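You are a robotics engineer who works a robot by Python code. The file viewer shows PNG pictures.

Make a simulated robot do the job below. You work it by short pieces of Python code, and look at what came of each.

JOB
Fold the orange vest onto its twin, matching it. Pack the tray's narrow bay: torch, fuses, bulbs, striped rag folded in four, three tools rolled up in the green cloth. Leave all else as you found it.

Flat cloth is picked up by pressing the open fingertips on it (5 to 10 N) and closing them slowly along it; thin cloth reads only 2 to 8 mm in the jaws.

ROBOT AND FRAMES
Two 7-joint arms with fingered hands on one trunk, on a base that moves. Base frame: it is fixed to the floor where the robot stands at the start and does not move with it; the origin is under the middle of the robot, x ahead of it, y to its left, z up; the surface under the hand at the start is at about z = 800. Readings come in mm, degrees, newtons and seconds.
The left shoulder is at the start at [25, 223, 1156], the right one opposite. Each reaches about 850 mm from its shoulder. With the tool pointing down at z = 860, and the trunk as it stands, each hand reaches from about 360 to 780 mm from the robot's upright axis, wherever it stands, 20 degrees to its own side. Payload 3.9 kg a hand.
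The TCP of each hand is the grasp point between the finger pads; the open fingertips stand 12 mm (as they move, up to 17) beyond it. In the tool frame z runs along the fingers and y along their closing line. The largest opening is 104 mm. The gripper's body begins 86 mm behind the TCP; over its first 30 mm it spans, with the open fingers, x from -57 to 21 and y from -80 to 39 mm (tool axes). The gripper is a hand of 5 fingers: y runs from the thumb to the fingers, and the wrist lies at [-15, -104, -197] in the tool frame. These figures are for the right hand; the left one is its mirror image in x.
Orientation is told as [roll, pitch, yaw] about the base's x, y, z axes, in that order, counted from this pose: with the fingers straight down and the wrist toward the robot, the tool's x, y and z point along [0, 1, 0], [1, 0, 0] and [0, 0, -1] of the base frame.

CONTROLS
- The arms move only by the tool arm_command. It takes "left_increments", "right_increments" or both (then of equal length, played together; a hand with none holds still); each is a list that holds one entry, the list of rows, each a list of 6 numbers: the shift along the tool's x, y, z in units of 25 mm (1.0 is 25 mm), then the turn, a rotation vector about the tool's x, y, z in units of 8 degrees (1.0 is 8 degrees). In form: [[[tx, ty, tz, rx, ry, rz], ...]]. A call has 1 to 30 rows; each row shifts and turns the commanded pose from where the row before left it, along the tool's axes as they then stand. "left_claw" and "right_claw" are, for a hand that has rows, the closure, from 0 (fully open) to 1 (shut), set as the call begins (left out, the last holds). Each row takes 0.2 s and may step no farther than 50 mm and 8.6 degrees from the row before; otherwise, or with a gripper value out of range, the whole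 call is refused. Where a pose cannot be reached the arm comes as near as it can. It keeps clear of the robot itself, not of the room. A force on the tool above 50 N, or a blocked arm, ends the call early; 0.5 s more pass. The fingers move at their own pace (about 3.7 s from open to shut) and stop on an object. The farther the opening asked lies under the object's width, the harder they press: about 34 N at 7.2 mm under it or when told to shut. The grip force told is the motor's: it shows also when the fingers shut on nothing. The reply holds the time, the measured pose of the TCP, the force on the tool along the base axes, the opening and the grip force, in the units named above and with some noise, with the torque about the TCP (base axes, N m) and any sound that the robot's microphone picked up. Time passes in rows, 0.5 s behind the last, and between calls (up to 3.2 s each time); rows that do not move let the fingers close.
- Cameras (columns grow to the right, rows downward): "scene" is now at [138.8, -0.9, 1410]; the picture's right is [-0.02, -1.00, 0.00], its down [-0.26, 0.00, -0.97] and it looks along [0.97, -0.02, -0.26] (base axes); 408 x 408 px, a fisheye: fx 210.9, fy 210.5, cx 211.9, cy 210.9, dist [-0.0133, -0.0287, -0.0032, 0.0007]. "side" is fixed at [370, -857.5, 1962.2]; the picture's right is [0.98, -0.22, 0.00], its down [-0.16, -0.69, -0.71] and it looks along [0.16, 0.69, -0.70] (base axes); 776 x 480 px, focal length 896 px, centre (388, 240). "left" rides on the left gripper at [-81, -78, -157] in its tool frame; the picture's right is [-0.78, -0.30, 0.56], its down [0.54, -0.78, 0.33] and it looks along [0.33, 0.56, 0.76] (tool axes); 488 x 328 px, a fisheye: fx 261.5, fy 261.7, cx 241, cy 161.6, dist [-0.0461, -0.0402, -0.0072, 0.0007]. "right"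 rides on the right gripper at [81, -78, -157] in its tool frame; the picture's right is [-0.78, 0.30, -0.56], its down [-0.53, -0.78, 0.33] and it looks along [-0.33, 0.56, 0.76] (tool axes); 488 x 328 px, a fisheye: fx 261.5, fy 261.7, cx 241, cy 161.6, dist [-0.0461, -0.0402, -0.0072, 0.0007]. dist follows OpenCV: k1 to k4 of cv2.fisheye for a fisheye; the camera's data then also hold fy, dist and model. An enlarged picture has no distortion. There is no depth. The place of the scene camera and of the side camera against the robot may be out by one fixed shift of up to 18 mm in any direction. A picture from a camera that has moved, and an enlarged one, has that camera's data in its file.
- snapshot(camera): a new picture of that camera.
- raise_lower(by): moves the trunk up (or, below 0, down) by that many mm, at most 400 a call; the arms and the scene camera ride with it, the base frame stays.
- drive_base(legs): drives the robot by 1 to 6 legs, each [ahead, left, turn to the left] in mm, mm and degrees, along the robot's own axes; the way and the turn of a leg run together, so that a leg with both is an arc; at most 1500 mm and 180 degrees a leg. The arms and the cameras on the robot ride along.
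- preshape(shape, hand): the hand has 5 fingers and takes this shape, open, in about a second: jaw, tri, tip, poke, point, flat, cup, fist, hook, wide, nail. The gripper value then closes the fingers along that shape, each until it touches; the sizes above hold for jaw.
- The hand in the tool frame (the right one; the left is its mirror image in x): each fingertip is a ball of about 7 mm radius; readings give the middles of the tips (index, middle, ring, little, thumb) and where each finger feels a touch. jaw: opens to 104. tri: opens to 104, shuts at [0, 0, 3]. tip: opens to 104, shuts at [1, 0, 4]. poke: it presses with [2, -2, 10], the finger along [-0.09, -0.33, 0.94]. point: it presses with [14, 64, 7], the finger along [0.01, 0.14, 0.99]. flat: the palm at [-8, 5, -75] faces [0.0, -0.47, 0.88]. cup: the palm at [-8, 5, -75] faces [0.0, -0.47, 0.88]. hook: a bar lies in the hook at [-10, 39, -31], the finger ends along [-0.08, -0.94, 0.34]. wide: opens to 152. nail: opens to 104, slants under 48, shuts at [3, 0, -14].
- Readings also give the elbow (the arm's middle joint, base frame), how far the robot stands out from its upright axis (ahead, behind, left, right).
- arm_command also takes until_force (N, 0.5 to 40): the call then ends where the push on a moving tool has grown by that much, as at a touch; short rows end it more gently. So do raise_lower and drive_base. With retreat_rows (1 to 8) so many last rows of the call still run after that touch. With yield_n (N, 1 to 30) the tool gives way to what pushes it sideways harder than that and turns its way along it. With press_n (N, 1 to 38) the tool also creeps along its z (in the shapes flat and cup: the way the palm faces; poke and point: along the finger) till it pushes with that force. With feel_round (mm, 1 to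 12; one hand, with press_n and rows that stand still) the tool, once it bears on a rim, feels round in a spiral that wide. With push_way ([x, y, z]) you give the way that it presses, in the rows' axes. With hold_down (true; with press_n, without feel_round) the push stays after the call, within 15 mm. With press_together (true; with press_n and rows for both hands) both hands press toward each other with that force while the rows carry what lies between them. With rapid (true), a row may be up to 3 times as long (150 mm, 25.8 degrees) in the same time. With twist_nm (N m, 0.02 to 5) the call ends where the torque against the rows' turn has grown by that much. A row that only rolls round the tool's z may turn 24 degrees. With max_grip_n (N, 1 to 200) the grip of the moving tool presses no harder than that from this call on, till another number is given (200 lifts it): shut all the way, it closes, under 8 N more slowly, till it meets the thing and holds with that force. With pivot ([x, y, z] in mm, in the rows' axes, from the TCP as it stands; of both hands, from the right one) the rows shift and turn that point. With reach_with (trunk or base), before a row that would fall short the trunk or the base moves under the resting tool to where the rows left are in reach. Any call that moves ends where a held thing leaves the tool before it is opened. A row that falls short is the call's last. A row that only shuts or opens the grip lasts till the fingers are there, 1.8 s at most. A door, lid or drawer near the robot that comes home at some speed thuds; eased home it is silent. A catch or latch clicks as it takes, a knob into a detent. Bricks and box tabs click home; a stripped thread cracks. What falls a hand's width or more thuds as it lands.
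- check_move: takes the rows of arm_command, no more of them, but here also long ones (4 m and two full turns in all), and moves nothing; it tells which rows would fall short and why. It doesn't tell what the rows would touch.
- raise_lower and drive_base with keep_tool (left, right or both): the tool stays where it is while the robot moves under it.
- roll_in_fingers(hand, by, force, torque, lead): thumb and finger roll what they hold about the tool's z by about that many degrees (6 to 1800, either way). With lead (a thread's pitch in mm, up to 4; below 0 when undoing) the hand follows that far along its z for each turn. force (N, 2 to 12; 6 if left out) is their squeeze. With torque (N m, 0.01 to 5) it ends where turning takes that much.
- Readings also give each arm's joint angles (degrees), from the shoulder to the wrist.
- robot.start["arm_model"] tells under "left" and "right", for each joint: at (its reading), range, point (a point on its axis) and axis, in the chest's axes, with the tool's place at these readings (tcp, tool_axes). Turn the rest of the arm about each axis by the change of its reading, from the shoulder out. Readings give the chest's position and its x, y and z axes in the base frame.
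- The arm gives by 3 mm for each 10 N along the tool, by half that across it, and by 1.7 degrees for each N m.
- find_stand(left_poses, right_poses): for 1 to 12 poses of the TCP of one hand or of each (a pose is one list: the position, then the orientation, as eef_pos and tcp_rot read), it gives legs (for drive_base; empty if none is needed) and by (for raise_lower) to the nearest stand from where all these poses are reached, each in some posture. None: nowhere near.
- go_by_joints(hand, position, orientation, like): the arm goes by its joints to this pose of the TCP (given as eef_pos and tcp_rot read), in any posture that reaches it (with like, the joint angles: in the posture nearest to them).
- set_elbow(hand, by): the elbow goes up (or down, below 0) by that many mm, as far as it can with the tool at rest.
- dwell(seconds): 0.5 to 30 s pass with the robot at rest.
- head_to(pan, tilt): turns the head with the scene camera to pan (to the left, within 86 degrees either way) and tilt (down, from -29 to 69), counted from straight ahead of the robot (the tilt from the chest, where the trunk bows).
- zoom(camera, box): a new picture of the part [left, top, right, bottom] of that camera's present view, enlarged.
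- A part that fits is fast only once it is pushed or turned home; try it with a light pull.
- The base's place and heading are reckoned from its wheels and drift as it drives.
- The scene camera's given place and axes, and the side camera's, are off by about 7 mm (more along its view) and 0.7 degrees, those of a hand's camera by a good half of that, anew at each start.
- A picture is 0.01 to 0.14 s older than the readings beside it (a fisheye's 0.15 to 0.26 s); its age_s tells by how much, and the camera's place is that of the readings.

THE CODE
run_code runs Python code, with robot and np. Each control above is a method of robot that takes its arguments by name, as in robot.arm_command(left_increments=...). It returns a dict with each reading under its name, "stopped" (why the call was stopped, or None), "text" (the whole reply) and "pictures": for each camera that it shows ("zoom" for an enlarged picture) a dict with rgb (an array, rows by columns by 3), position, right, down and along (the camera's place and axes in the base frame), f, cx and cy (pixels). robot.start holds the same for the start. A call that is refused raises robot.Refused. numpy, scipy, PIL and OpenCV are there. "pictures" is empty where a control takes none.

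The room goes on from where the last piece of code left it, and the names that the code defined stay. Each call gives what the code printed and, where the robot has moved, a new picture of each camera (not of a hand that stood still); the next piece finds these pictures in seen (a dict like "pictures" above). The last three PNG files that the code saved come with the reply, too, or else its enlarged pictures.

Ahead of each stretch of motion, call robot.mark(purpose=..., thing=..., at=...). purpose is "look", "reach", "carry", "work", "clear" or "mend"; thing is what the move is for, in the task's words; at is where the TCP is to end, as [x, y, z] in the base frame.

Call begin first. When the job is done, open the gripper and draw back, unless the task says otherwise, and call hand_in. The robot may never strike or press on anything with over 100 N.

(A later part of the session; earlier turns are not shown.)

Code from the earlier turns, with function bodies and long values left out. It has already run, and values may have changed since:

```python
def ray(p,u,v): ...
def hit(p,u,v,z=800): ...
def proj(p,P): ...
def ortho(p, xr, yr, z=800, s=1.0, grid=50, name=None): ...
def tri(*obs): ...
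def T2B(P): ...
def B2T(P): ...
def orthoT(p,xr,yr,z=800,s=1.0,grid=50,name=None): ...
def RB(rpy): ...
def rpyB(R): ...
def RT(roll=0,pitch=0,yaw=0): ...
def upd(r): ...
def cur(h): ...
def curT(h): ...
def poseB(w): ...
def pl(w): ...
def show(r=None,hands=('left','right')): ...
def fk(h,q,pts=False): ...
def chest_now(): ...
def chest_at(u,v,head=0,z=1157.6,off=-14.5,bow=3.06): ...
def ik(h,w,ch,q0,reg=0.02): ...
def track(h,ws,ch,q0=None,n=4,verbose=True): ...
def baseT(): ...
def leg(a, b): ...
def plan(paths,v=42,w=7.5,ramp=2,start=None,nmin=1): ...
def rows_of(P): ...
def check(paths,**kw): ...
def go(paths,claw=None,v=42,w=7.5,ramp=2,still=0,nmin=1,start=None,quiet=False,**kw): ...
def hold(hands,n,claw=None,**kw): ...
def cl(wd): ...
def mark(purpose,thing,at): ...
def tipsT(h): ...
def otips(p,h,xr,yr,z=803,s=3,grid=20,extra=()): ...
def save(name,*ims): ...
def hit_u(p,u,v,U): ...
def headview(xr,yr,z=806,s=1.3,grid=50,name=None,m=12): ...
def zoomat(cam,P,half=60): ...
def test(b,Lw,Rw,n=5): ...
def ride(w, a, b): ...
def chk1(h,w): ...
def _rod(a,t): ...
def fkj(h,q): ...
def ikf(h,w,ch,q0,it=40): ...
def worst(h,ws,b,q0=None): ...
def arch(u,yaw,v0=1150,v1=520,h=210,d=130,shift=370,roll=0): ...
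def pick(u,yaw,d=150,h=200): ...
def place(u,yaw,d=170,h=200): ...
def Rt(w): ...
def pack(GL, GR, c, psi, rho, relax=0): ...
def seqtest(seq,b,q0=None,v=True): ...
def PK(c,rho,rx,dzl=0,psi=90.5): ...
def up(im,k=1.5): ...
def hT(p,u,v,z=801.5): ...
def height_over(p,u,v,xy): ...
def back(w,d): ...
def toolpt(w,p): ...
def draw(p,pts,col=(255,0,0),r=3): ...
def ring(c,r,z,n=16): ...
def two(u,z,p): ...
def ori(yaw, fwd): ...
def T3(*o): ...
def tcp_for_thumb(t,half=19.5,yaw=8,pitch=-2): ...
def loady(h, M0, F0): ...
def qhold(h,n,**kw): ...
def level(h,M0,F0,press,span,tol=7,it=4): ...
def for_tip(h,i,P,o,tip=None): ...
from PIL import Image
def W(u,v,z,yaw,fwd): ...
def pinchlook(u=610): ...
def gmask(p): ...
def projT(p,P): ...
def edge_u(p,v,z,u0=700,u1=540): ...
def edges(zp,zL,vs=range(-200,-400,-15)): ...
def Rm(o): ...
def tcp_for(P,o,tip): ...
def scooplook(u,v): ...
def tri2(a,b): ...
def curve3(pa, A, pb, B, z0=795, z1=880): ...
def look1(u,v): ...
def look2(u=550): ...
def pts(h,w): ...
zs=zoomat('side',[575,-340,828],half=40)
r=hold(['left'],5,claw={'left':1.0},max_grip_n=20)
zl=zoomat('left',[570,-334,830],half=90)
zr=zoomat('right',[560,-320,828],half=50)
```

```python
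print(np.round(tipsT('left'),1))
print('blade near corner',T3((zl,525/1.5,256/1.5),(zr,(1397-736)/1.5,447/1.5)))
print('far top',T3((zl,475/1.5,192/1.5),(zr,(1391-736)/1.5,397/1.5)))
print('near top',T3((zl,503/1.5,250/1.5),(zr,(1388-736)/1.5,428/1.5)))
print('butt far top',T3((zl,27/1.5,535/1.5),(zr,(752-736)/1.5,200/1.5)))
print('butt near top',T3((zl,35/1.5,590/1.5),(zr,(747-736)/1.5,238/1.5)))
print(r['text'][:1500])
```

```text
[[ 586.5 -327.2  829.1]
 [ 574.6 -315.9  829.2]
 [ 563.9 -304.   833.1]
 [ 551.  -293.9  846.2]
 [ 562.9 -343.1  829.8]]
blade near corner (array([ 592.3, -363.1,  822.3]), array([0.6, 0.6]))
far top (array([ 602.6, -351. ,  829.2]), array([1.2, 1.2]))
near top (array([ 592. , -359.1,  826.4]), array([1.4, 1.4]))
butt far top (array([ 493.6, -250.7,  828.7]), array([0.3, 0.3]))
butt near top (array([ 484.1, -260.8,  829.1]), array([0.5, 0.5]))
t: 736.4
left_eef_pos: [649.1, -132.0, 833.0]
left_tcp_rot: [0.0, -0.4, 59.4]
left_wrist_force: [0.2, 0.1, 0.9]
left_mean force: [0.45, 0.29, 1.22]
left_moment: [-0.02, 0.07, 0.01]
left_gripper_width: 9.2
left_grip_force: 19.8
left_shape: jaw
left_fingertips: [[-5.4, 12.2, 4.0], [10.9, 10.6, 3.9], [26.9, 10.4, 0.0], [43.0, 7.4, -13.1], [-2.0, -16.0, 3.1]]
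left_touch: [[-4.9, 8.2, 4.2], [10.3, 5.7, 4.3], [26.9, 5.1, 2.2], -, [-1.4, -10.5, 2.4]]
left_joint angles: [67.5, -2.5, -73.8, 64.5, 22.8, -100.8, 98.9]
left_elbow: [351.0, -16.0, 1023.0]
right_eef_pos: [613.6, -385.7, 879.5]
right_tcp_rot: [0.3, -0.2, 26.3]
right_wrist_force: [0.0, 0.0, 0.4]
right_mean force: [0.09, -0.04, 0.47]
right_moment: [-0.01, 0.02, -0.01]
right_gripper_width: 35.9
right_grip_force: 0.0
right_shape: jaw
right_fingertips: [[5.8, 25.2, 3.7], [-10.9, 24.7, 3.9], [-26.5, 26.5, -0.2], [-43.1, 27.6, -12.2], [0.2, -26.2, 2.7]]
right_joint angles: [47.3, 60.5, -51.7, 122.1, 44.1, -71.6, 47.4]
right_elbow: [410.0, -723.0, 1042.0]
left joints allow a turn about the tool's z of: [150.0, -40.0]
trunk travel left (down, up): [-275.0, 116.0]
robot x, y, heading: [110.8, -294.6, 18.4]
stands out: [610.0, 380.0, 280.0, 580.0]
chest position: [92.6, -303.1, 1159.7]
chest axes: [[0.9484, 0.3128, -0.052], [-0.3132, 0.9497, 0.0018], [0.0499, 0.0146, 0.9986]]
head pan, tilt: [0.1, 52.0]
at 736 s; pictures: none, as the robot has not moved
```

```python
mark('mend','red knife',[480,-100,915])
cR=list(curT('right'))
r=go({'left':[[573.7,-331,862,0,0,41]]},v=12,ramp=1)
zl=zoomat('left',[560,-320,815],half=120)
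PL=[[545,-250,895,0,0,20],[490,-110,915,0,0,-6.6]]
PR=[[475,-500,885,0,0,4],[500,-400,885,0,0,-2]]
print(check({'left':PL,'right':PR}))
save('o1.png',up(zl['rgb'],2))
```

```text
L [ 573.3 -331.   861.3    0.     0.3   41. ] F [ 0.3 -0.2 -0.6] w 9.2 g 19.5 q [74, -1, -78, 67, 32, -102, 102]
t 737.7 base [  11.6 -314.5] -0.2 chest [  -8.3 -316.9 1160.3] trunk [-275.0, 116.0]
9 rows; every row is in reach
left fingertips at the last pose, as now bent (base frame): [[511.0, 50.0, 911.0], [507.0, 64.0, 911.0], [503.0, 79.0, 915.0], [496.0, 95.0, 927.0], [484.0, 47.0, 912.0]]
right fingertips at the last pose, as now bent (base frame): [[623.0, -208.0, 881.0], [628.0, -224.0, 881.0], [634.0, -239.0, 885.0], [639.0, -254.0, 897.0], [576.0, -228.0, 882.0]]
{'stopped': None, 'text': 'every row is in reach\nleft fingertips at the last pose, as now bent (base frame): [[511.0, 50.0, 911.0], [507.0, 64.0, 911.0], [503.0, 79.0, 915.0], [496.0, 95.0, 927.0], [484.0, 47.0, 912.0]]\nright fingertips at the last pose, as now bent (base frame): [[623.0, -208.0, 881.0], [628.0, -224.0, 881.0], [634.0, -239.0, 885.0], [639.0, -254.0, 897.0], [576.0, -228.0, 882.0]]', 'every row is in reach': '', 'left fingertips at the last pose, as now bent (base frame)': [[511.0, 50.0, 911.0], [507.0, 64.0, 911.0], [503.0, 79.0, 915.0], [496.0, 95.0, 927.0], [484.0, 47.0, 912.0]], 'right fingertips at the last pose, as now bent (base frame)': [[623.0, -208.0, 881.0], [628.0, -224.0, 881.0], [634.0, -239.0, 885.0], [639.0, -254.0, 897.0], [576.0, -228.0, 882.0]], 'pictures': {}}
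at 738 s; pictures: scene, left, side, o1.png
```

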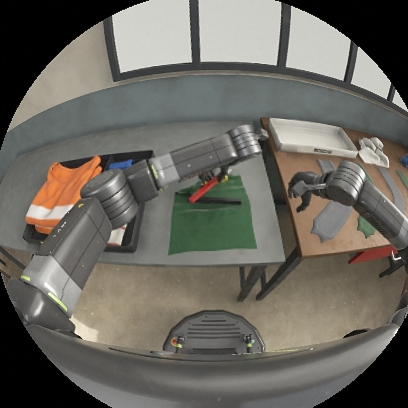

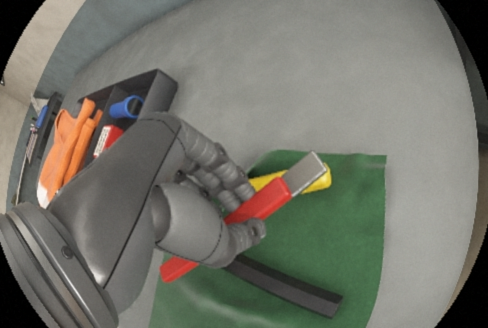

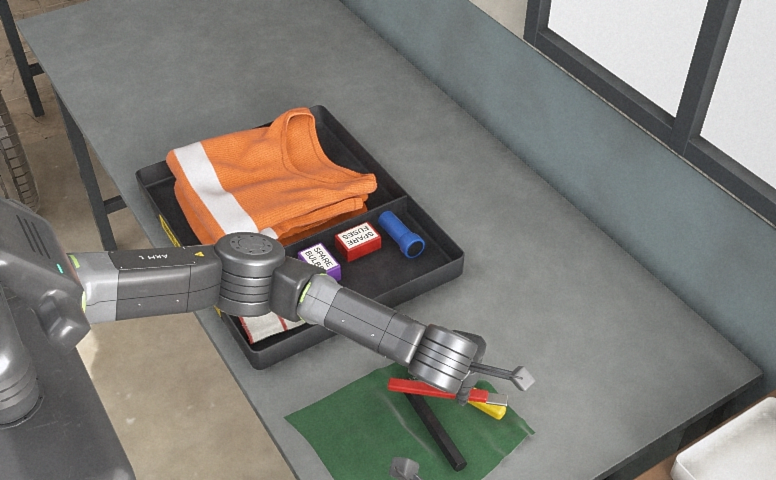

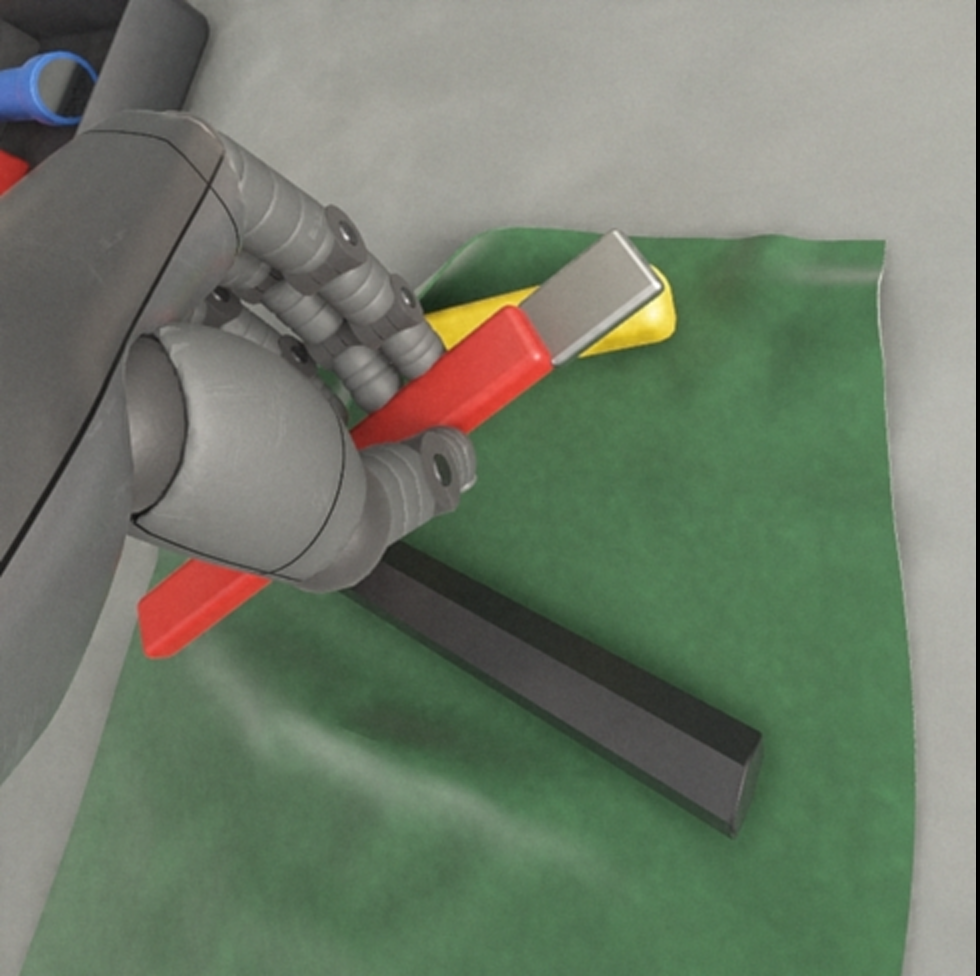

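```python
PL=[[545,-250,895,0,0,20],[490,-110,915,0,0,-6.6]]
PR=[[472,-520,882,0,0,5],[490,-455,882,0,0,0]]
r=go({'left':PL,'right':PR},v=36)
zp=zoomat('scene',[500,-313,805],half=58)
a=orthoT(zp,(320,680),(-470,-160),z=803,s=2.8,grid=20)
pr=robot.snapshot(camera='right')['pictures']['right']
b=orthoT(pr,(320,680),(-470,-160),z=803,s=2.8,grid=20)
save('o1.png',a,b)
zs=zoomat('side',[530,-320,815],half=80)
Image.fromarray(zs['rgb']).resize((1164,720),Image.LANCZOS).save('o2.png')
zr=zoomat('right',[570,-300,815],half=80); zl=zoomat('left',[560,-300,815],half=80)
save('o3.png',up(zl['rgb'],1.6),up(zr['rgb'],1.6))
```

```text
L [ 488.4 -110.   914.8   -0.3   -0.2   -6.3] F [ 0.6 -0.1 -0.3] w 8.3 g 20.2 q [72, 56, -73, 119, 48, -73, 58]
R [ 489.9 -454.8  882.6   -0.2    0.     0.1] F [0.  0.  0.2] w 35.9 g 0.1 q [54, 38, -57, 116, 32, -90, 60]
t 740.8 base [  11.6 -314.5] -0.1 chest [  -8.7 -314.3 1160.6] trunk [-275.0, 116.0]
at 741 s; pictures: scene, right, left, side, o1.png, o2.png, o3.png
```

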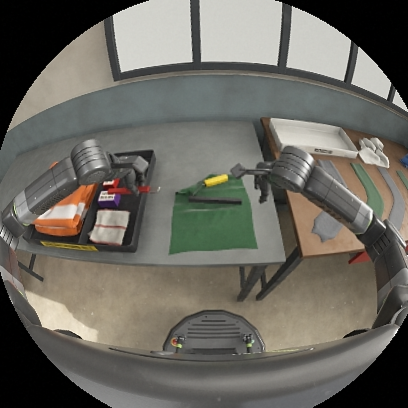

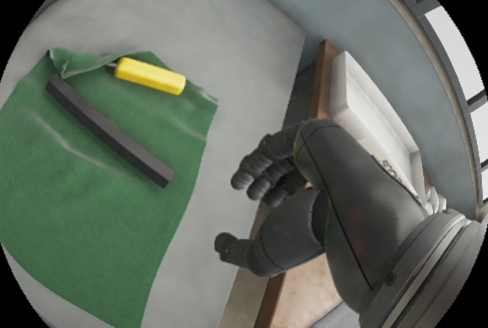

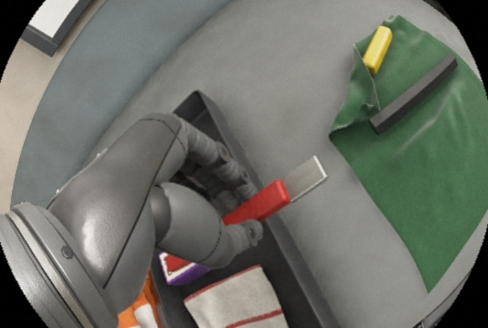

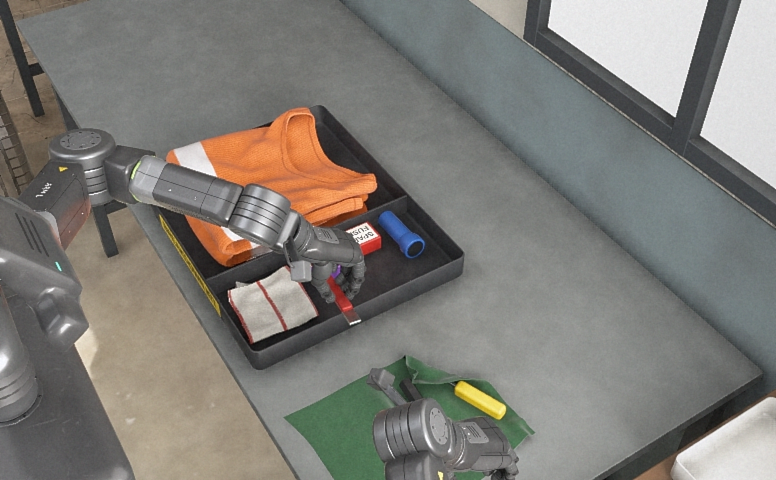

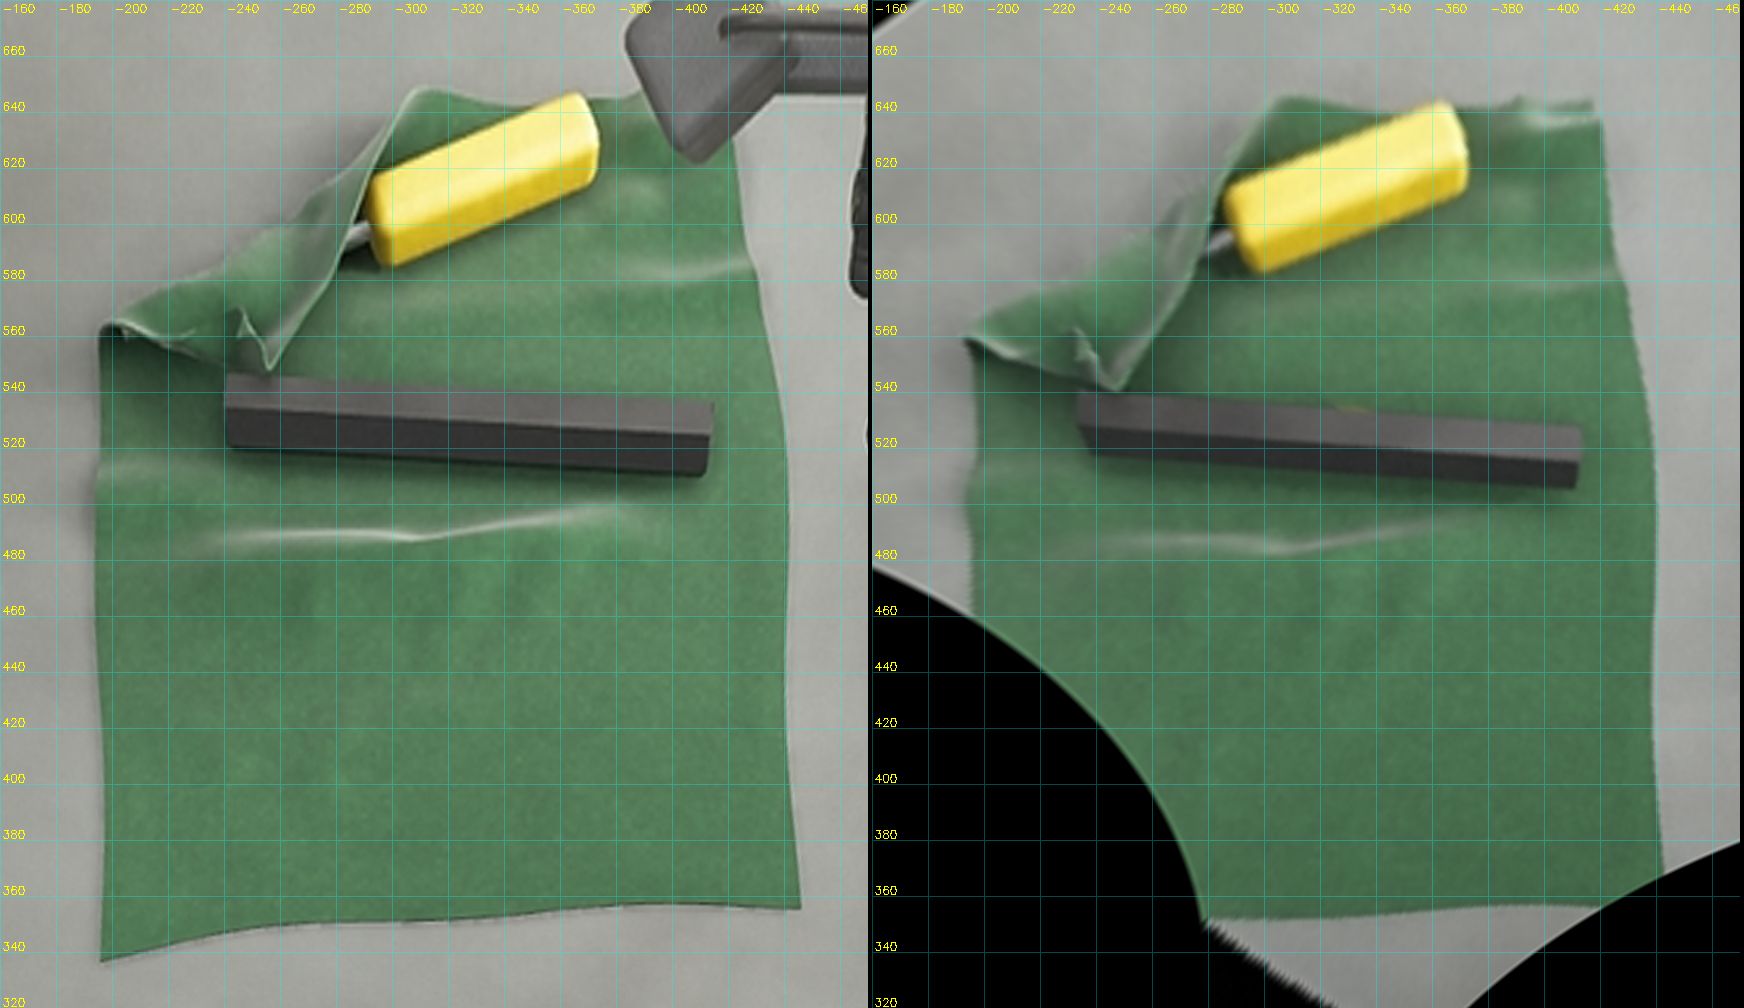

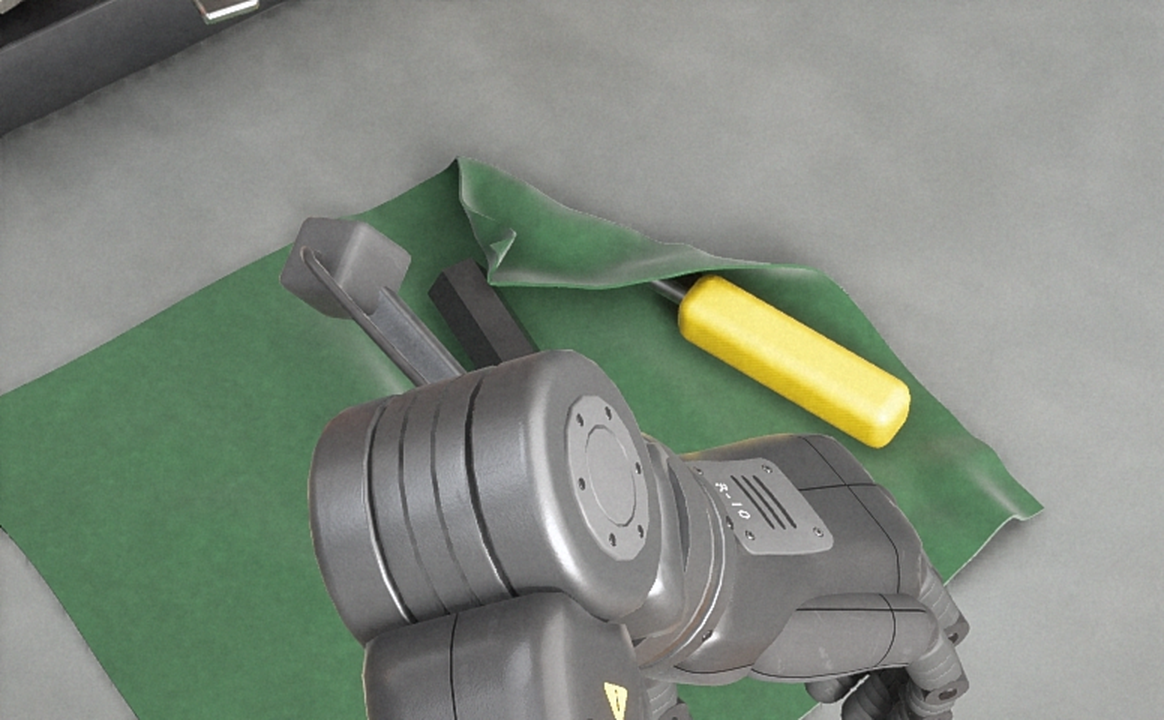

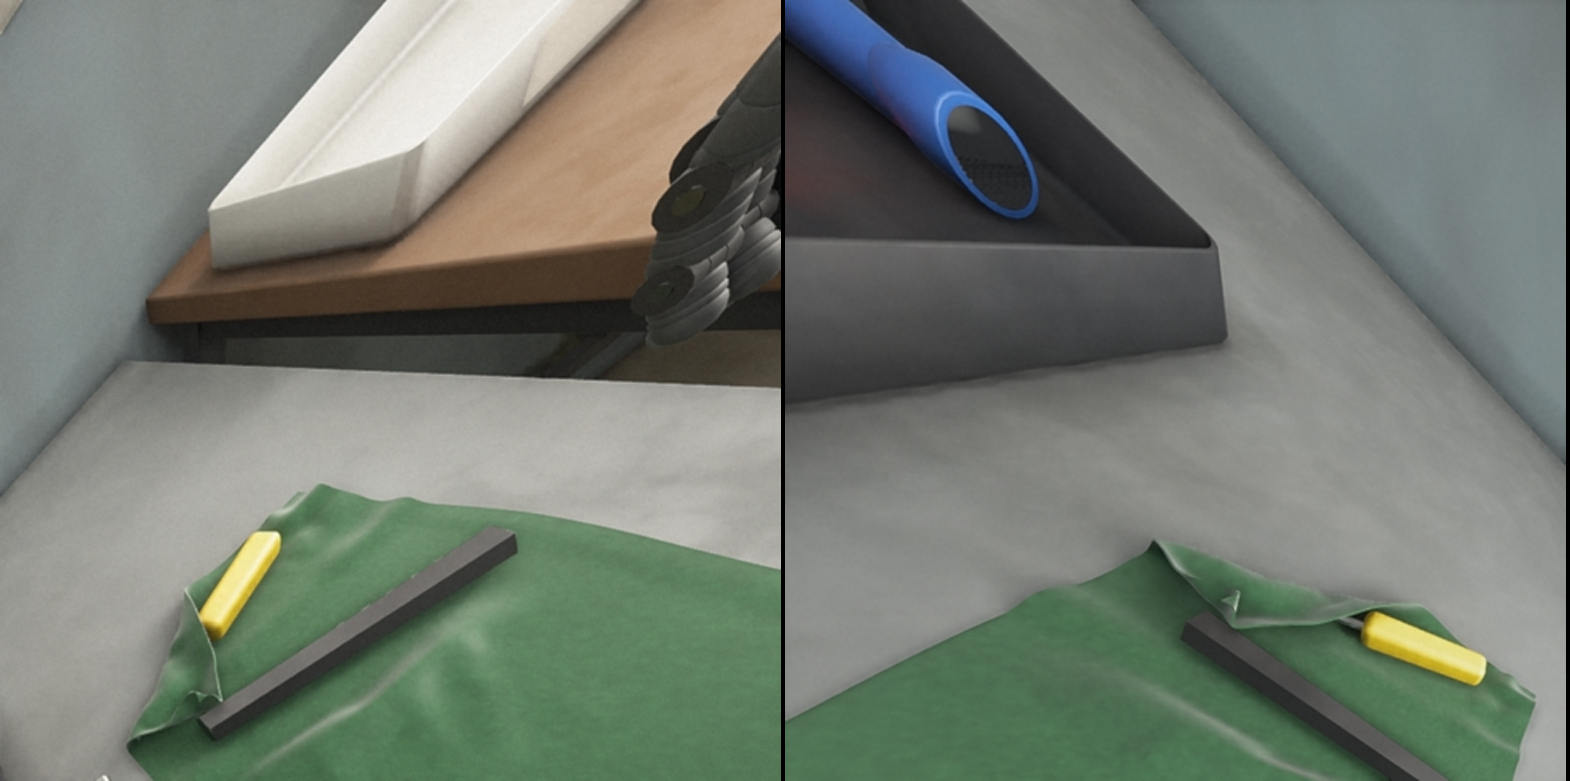

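```python
mark('mend','screwdriver',[606,-338,814])
r=go({'right':[[560,-380,875,0,0,12],[604,-339,850,0,0,20]]},claw={'right':cl(42)},v=34)
zr=zoomat('right',[595,-315,815],half=95)
a=otips(zr,'right',(500,680),(-420,-190),z=815,s=4)
zl=zoomat('left',[595,-315,815],half=45)
save('o1.png',a,up(zr['rgb'],1.45))
save('o2.png',up(zl['rgb'],1.6))
print(np.round(tipsT('right'),1))
```

```text
R [ 604.4 -338.5  850.5    0.1   -0.2   19.9] F [-0.1 -0.3  0.3] w 41.6 g 0.1 q [63, 16, -63, 78, 38, -68, 34]
t 742.7 base [  11.6 -314.5] -0.2 chest [  -8.  -313.5 1160.4] trunk [-275.0, 116.0]
[[ 628.8 -323.4  846.8]
 [ 634.5 -339.3  846.1]
 [ 641.1 -354.1  850.9]
 [ 648.2 -367.4  862.7]
 [ 577.4 -347.2  847.6]]
at 743 s; pictures: scene, right, side, o1.png, o2.png
```

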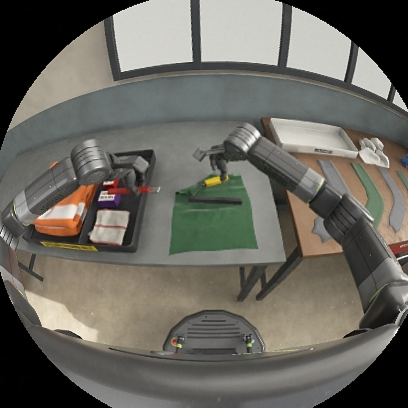

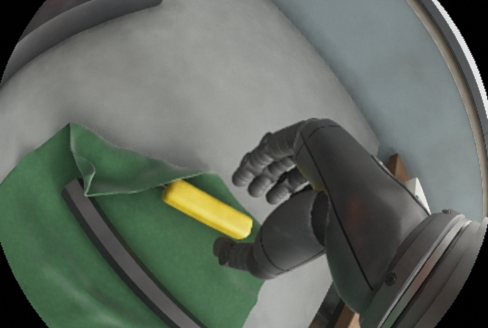

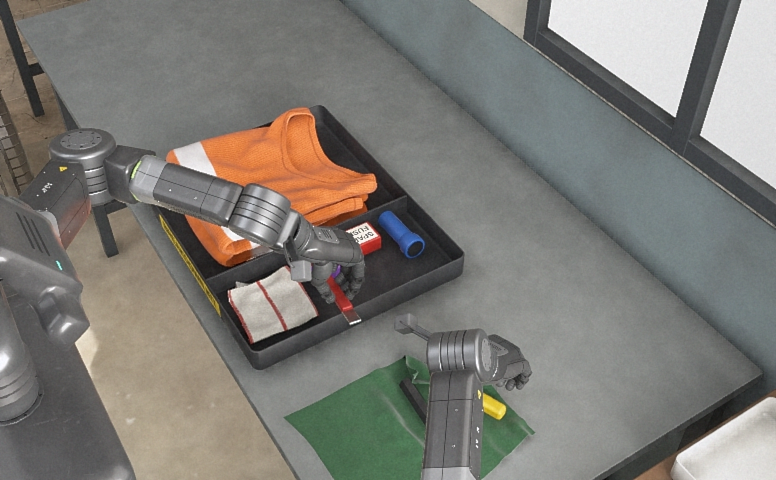

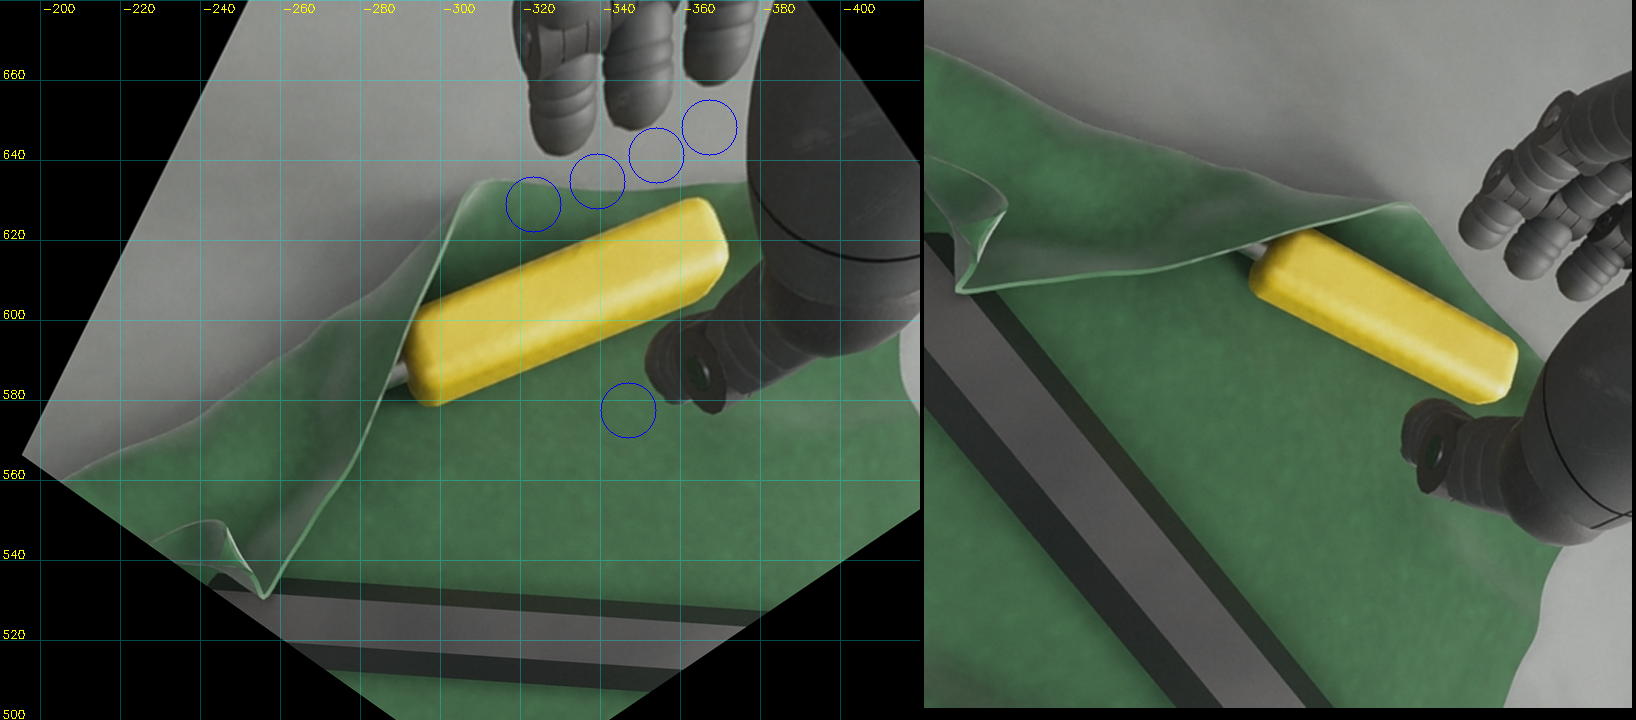

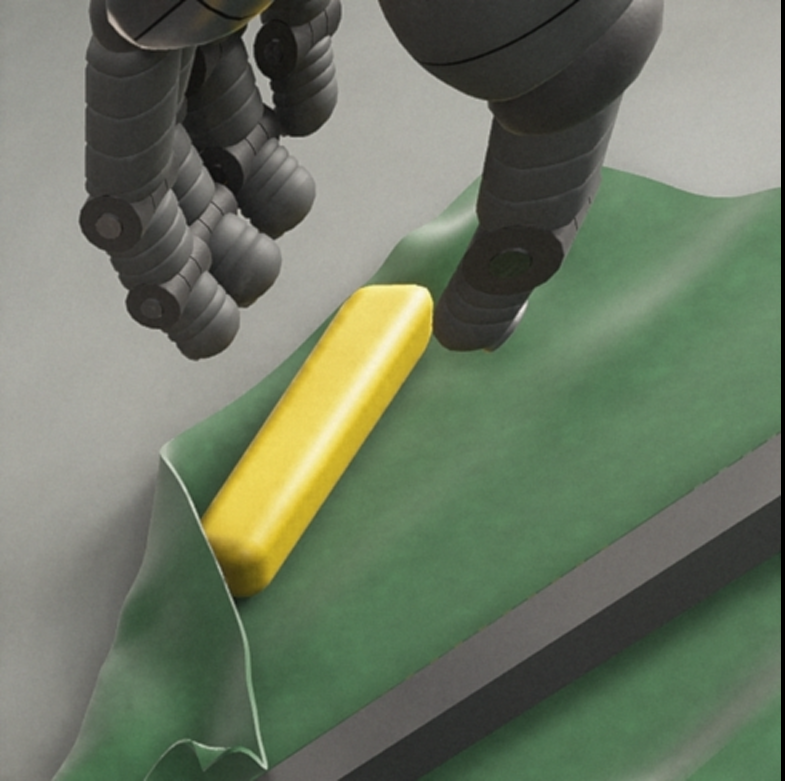

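```python
r=go({'right':[[604.5,-337,828,0,0,21]]},claw={'right':cl(35)},v=12,ramp=1)
r=go({'right':[[604.5,-337,817.5,0,0,21]]},v=4,ramp=0,until_force=2)
r=hold(['right'],4,claw={'right':1.0},max_grip_n=15); show(r,hands=['right'])
print([l for l in r['text'].split('\n') if 'right_fingertips' in l or 'right_touch' in l])
zr=zoomat('right',[595,-315,815],half=95)
a=otips(zr,'right',(500,680),(-420,-190),z=813,s=4)
zl=zoomat('left',[595,-315,815],half=45)
save('o1.png',a,up(zl['rgb'],1.45))
```

```text
R [ 603.9 -337.2  827.6   -0.1    0.2   20.9] F [ 0.1 -0.1  0.3] w 33.6 g 0.0 q [61, 16, -63, 76, 37, -65, 33]
t 743.9 base [  11.6 -314.5] -0.1 chest [  -8.  -313.5 1160.4] trunk [-275.0, 116.0]
R [ 604.5 -336.9  817.7    0.     0.1   20.9] F [ 0.2 -0.2  0.4] w 33.8 g 0.1 q [61, 16, -64, 75, 37, -64, 32]
t 745.0 base [  11.6 -314.5] -0.1 chest [  -8.  -313.5 1160.4] trunk [-275.0, 116.0]
R [ 604.4 -336.9  817.4   -0.1    0.1   20.9] F [-0.  -0.3  0.4] w 15.2 g 15.1 q [61, 16, -64, 75, 37, -64, 32]
t 746.8 base [  11.6 -314.5] -0.2 chest [  -8.  -313.5 1160.4] trunk [-275.0, 116.0]
R [ 604.4 -336.9  817.4   -0.1    0.1   20.9] F [-0.  -0.3  0.4] w 15.2 g 15.1 q [61, 16, -64, 75, 37, -64, 32]
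t 746.8 base [  11.6 -314.5] -0.2 chest [  -8.  -313.5 1160.4] trunk [-275.0, 116.0]
['right_fingertips: [[5.5, 15.1, 4.5], [-10.7, 14.4, 3.2], [-27.9, 11.2, -0.5], [-42.5, 10.9, -12.4], [1.0, -15.7, 3.3]]', 'right_touch: [[6.8, 10.6, 3.9], [-11.4, 9.0, 2.9], [-26.6, 7.1, -0.3], -, [0.7, -10.6, 2.8]]']
at 747 s; pictures: scene, right, side, o1.png
```

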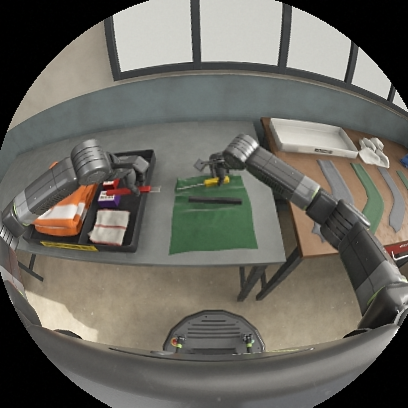

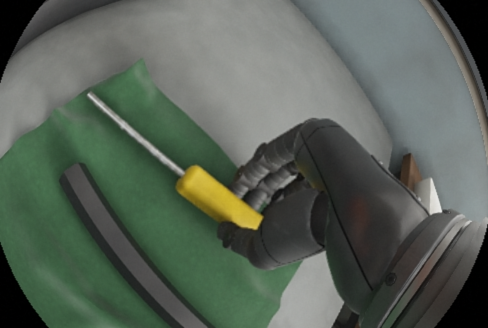

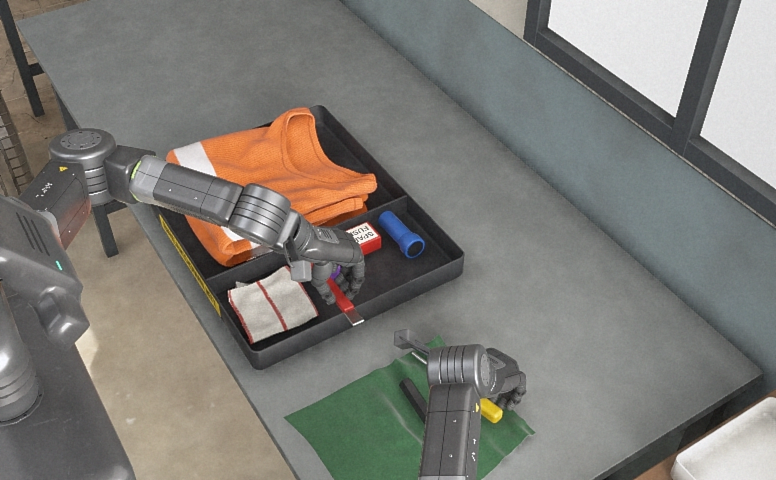

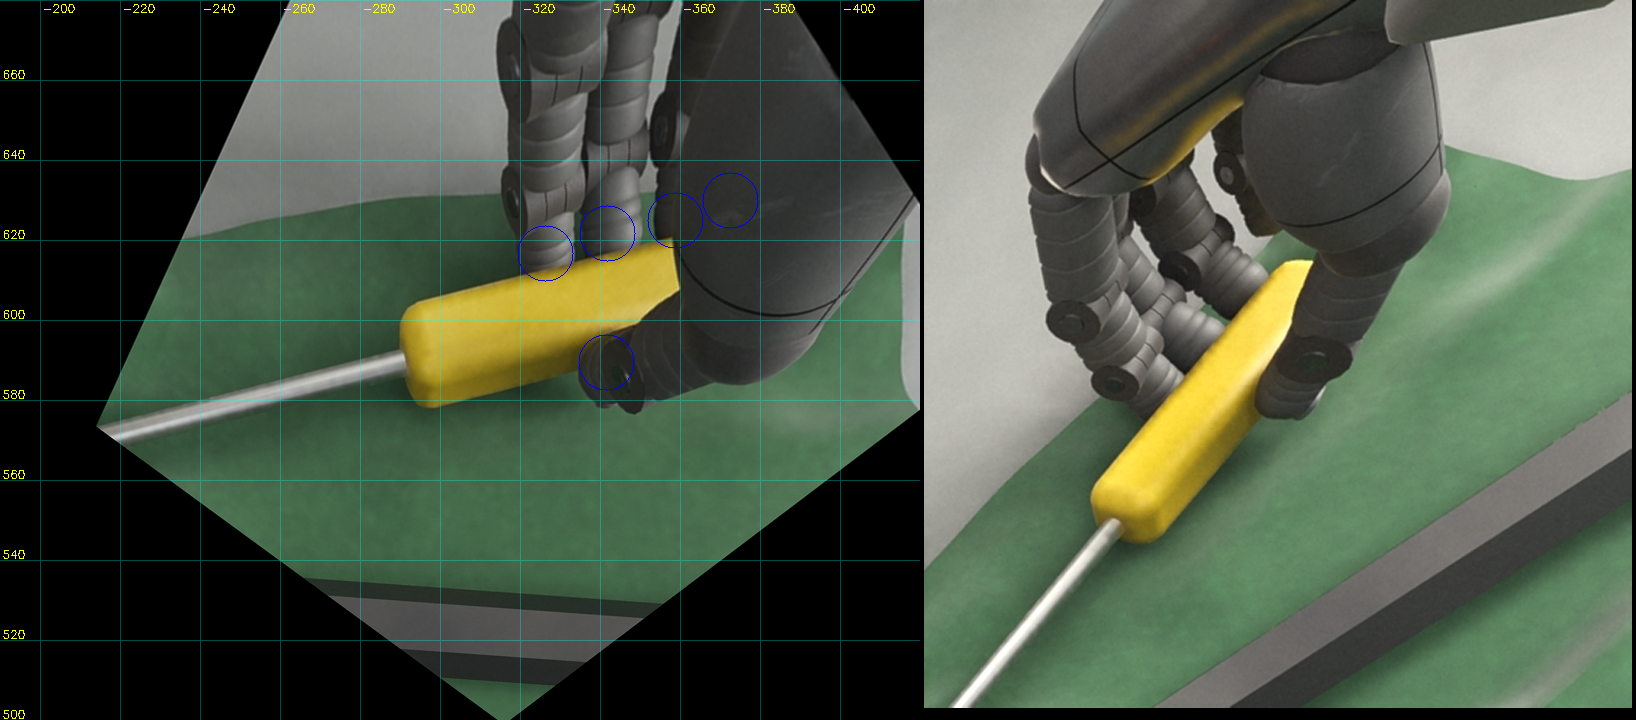

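```python
pr=robot.snapshot(camera='right')['pictures']['right']; pl_=robot.snapshot(camera='left')['pictures']['left']
zp=zoomat('scene',[500,-313,805],half=58)
a=orthoT(zp,(320,680),(-470,-160),z=803,s=2.8,grid=20)
b=orthoT(pr,(320,680),(-470,-160),z=808,s=2.8,grid=20)
save('o1.png',a,b)
zl=zoomat('left',[560,-280,810],half=85)
save('o2.png',up(zl['rgb'],2))
```

```text
at 747 s; pictures: o1.png, o2.png
```

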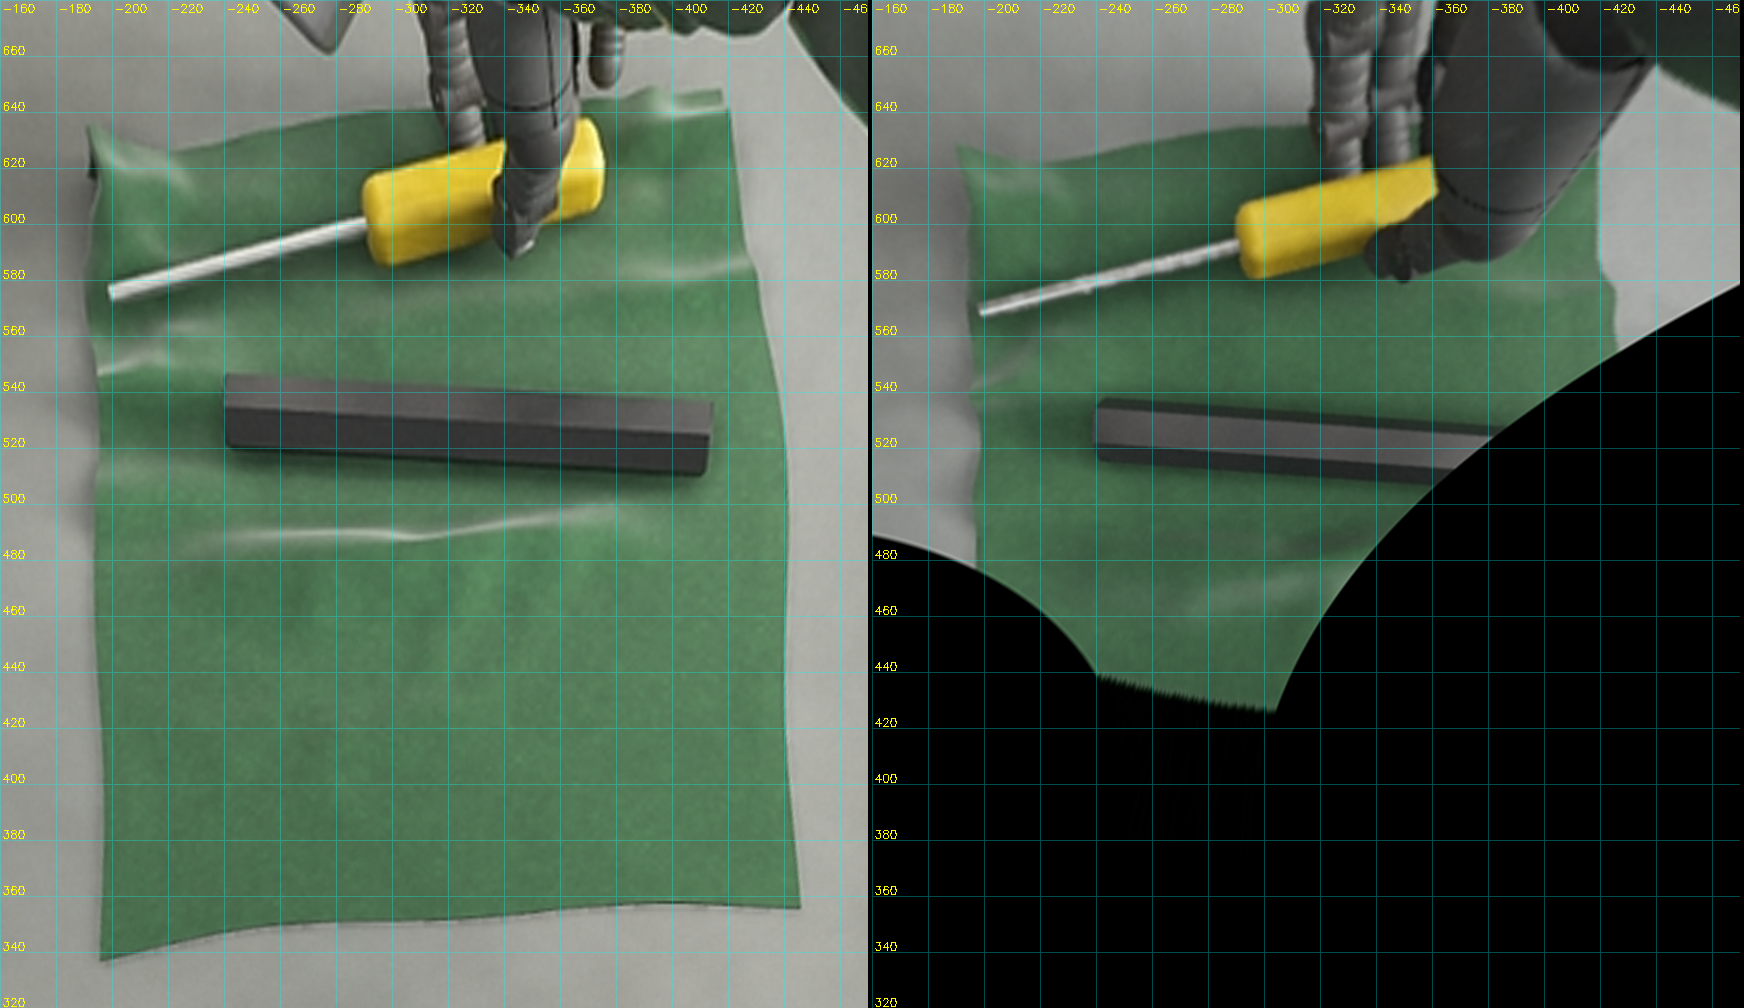

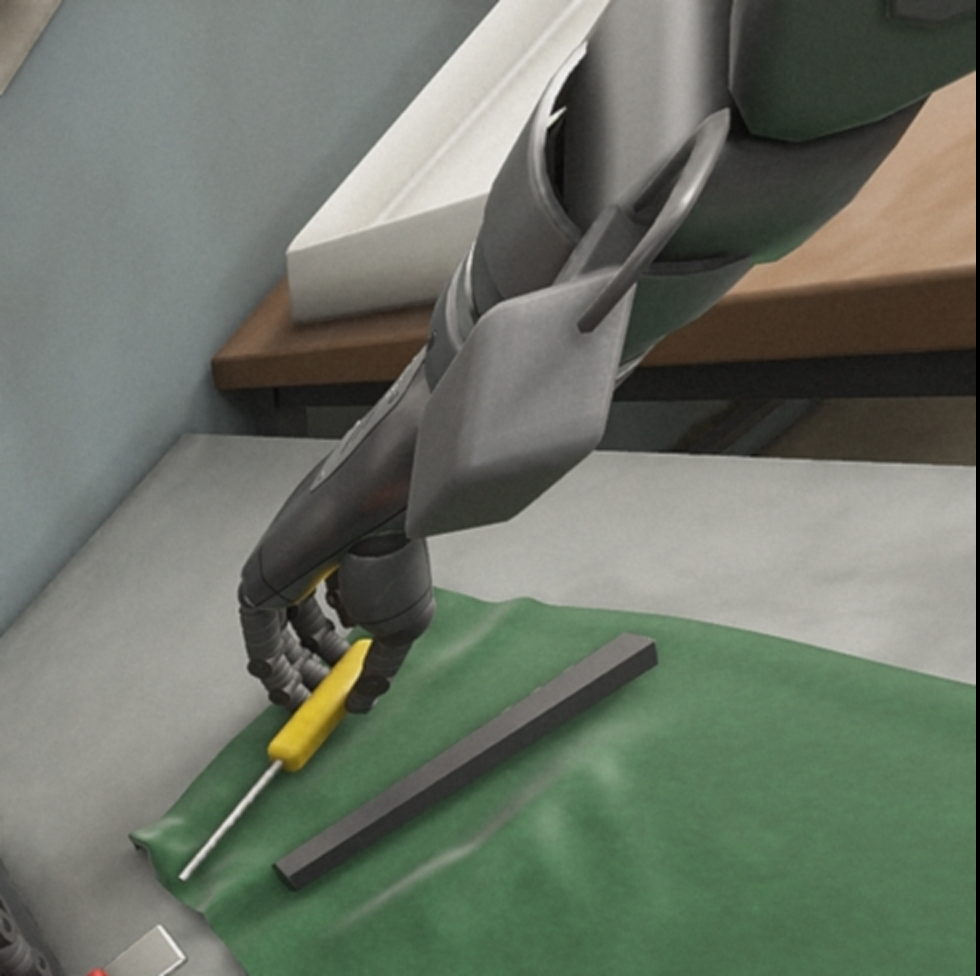

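```python
mark('mend','screwdriver',[559,-376,817])
r=go({'right':[[602,-340,828,0,0,20],[575,-368,830,0,0,7],[560,-376,824,0,0,3.5]]},v=16,w=4,ramp=1)
r=go({'right':[[559.5,-376,816,0,0,3.5]]},v=4,ramp=0,until_force=2)
zr=zoomat('right',[540,-330,815],half=110)
a=otips(zr,'right',(470,640),(-440,-200),z=813,s=4)
zl=zoomat('left',[545,-330,815],half=50)
save('o1.png',a,up(zl['rgb'],1.4))
```

```text
R [ 560.1 -376.8  823.9    0.1   -0.1    3.6] F [ 0.2 -0.1 -0.1] w 15.0 g 15.3 q [56, 22, -63, 92, 26, -78, 55]
t 748.8 base [  11.6 -314.5] -0.1 chest [  -8.2 -313.7 1160.1] trunk [-275.0, 116.0]
STOPPED: stopped in row 2 (right hand): the force on the tool changed by as much as was asked; the commanded pose now lies on the row's line, as far along as the tool got
R [ 559.9 -375.6  817.4    0.1   -0.1    3.7] F [ 0.2 -0.3  1.6] w 14.7 g 14.8 q [55, 22, -63, 91, 25, -78, 55]
t 750.0 base [  11.6 -314.5] -0.2 chest [  -8.3 -313.7 1160.1] trunk [-275.0, 116.0]
at 750 s; pictures: scene, right, side, o1.png
```

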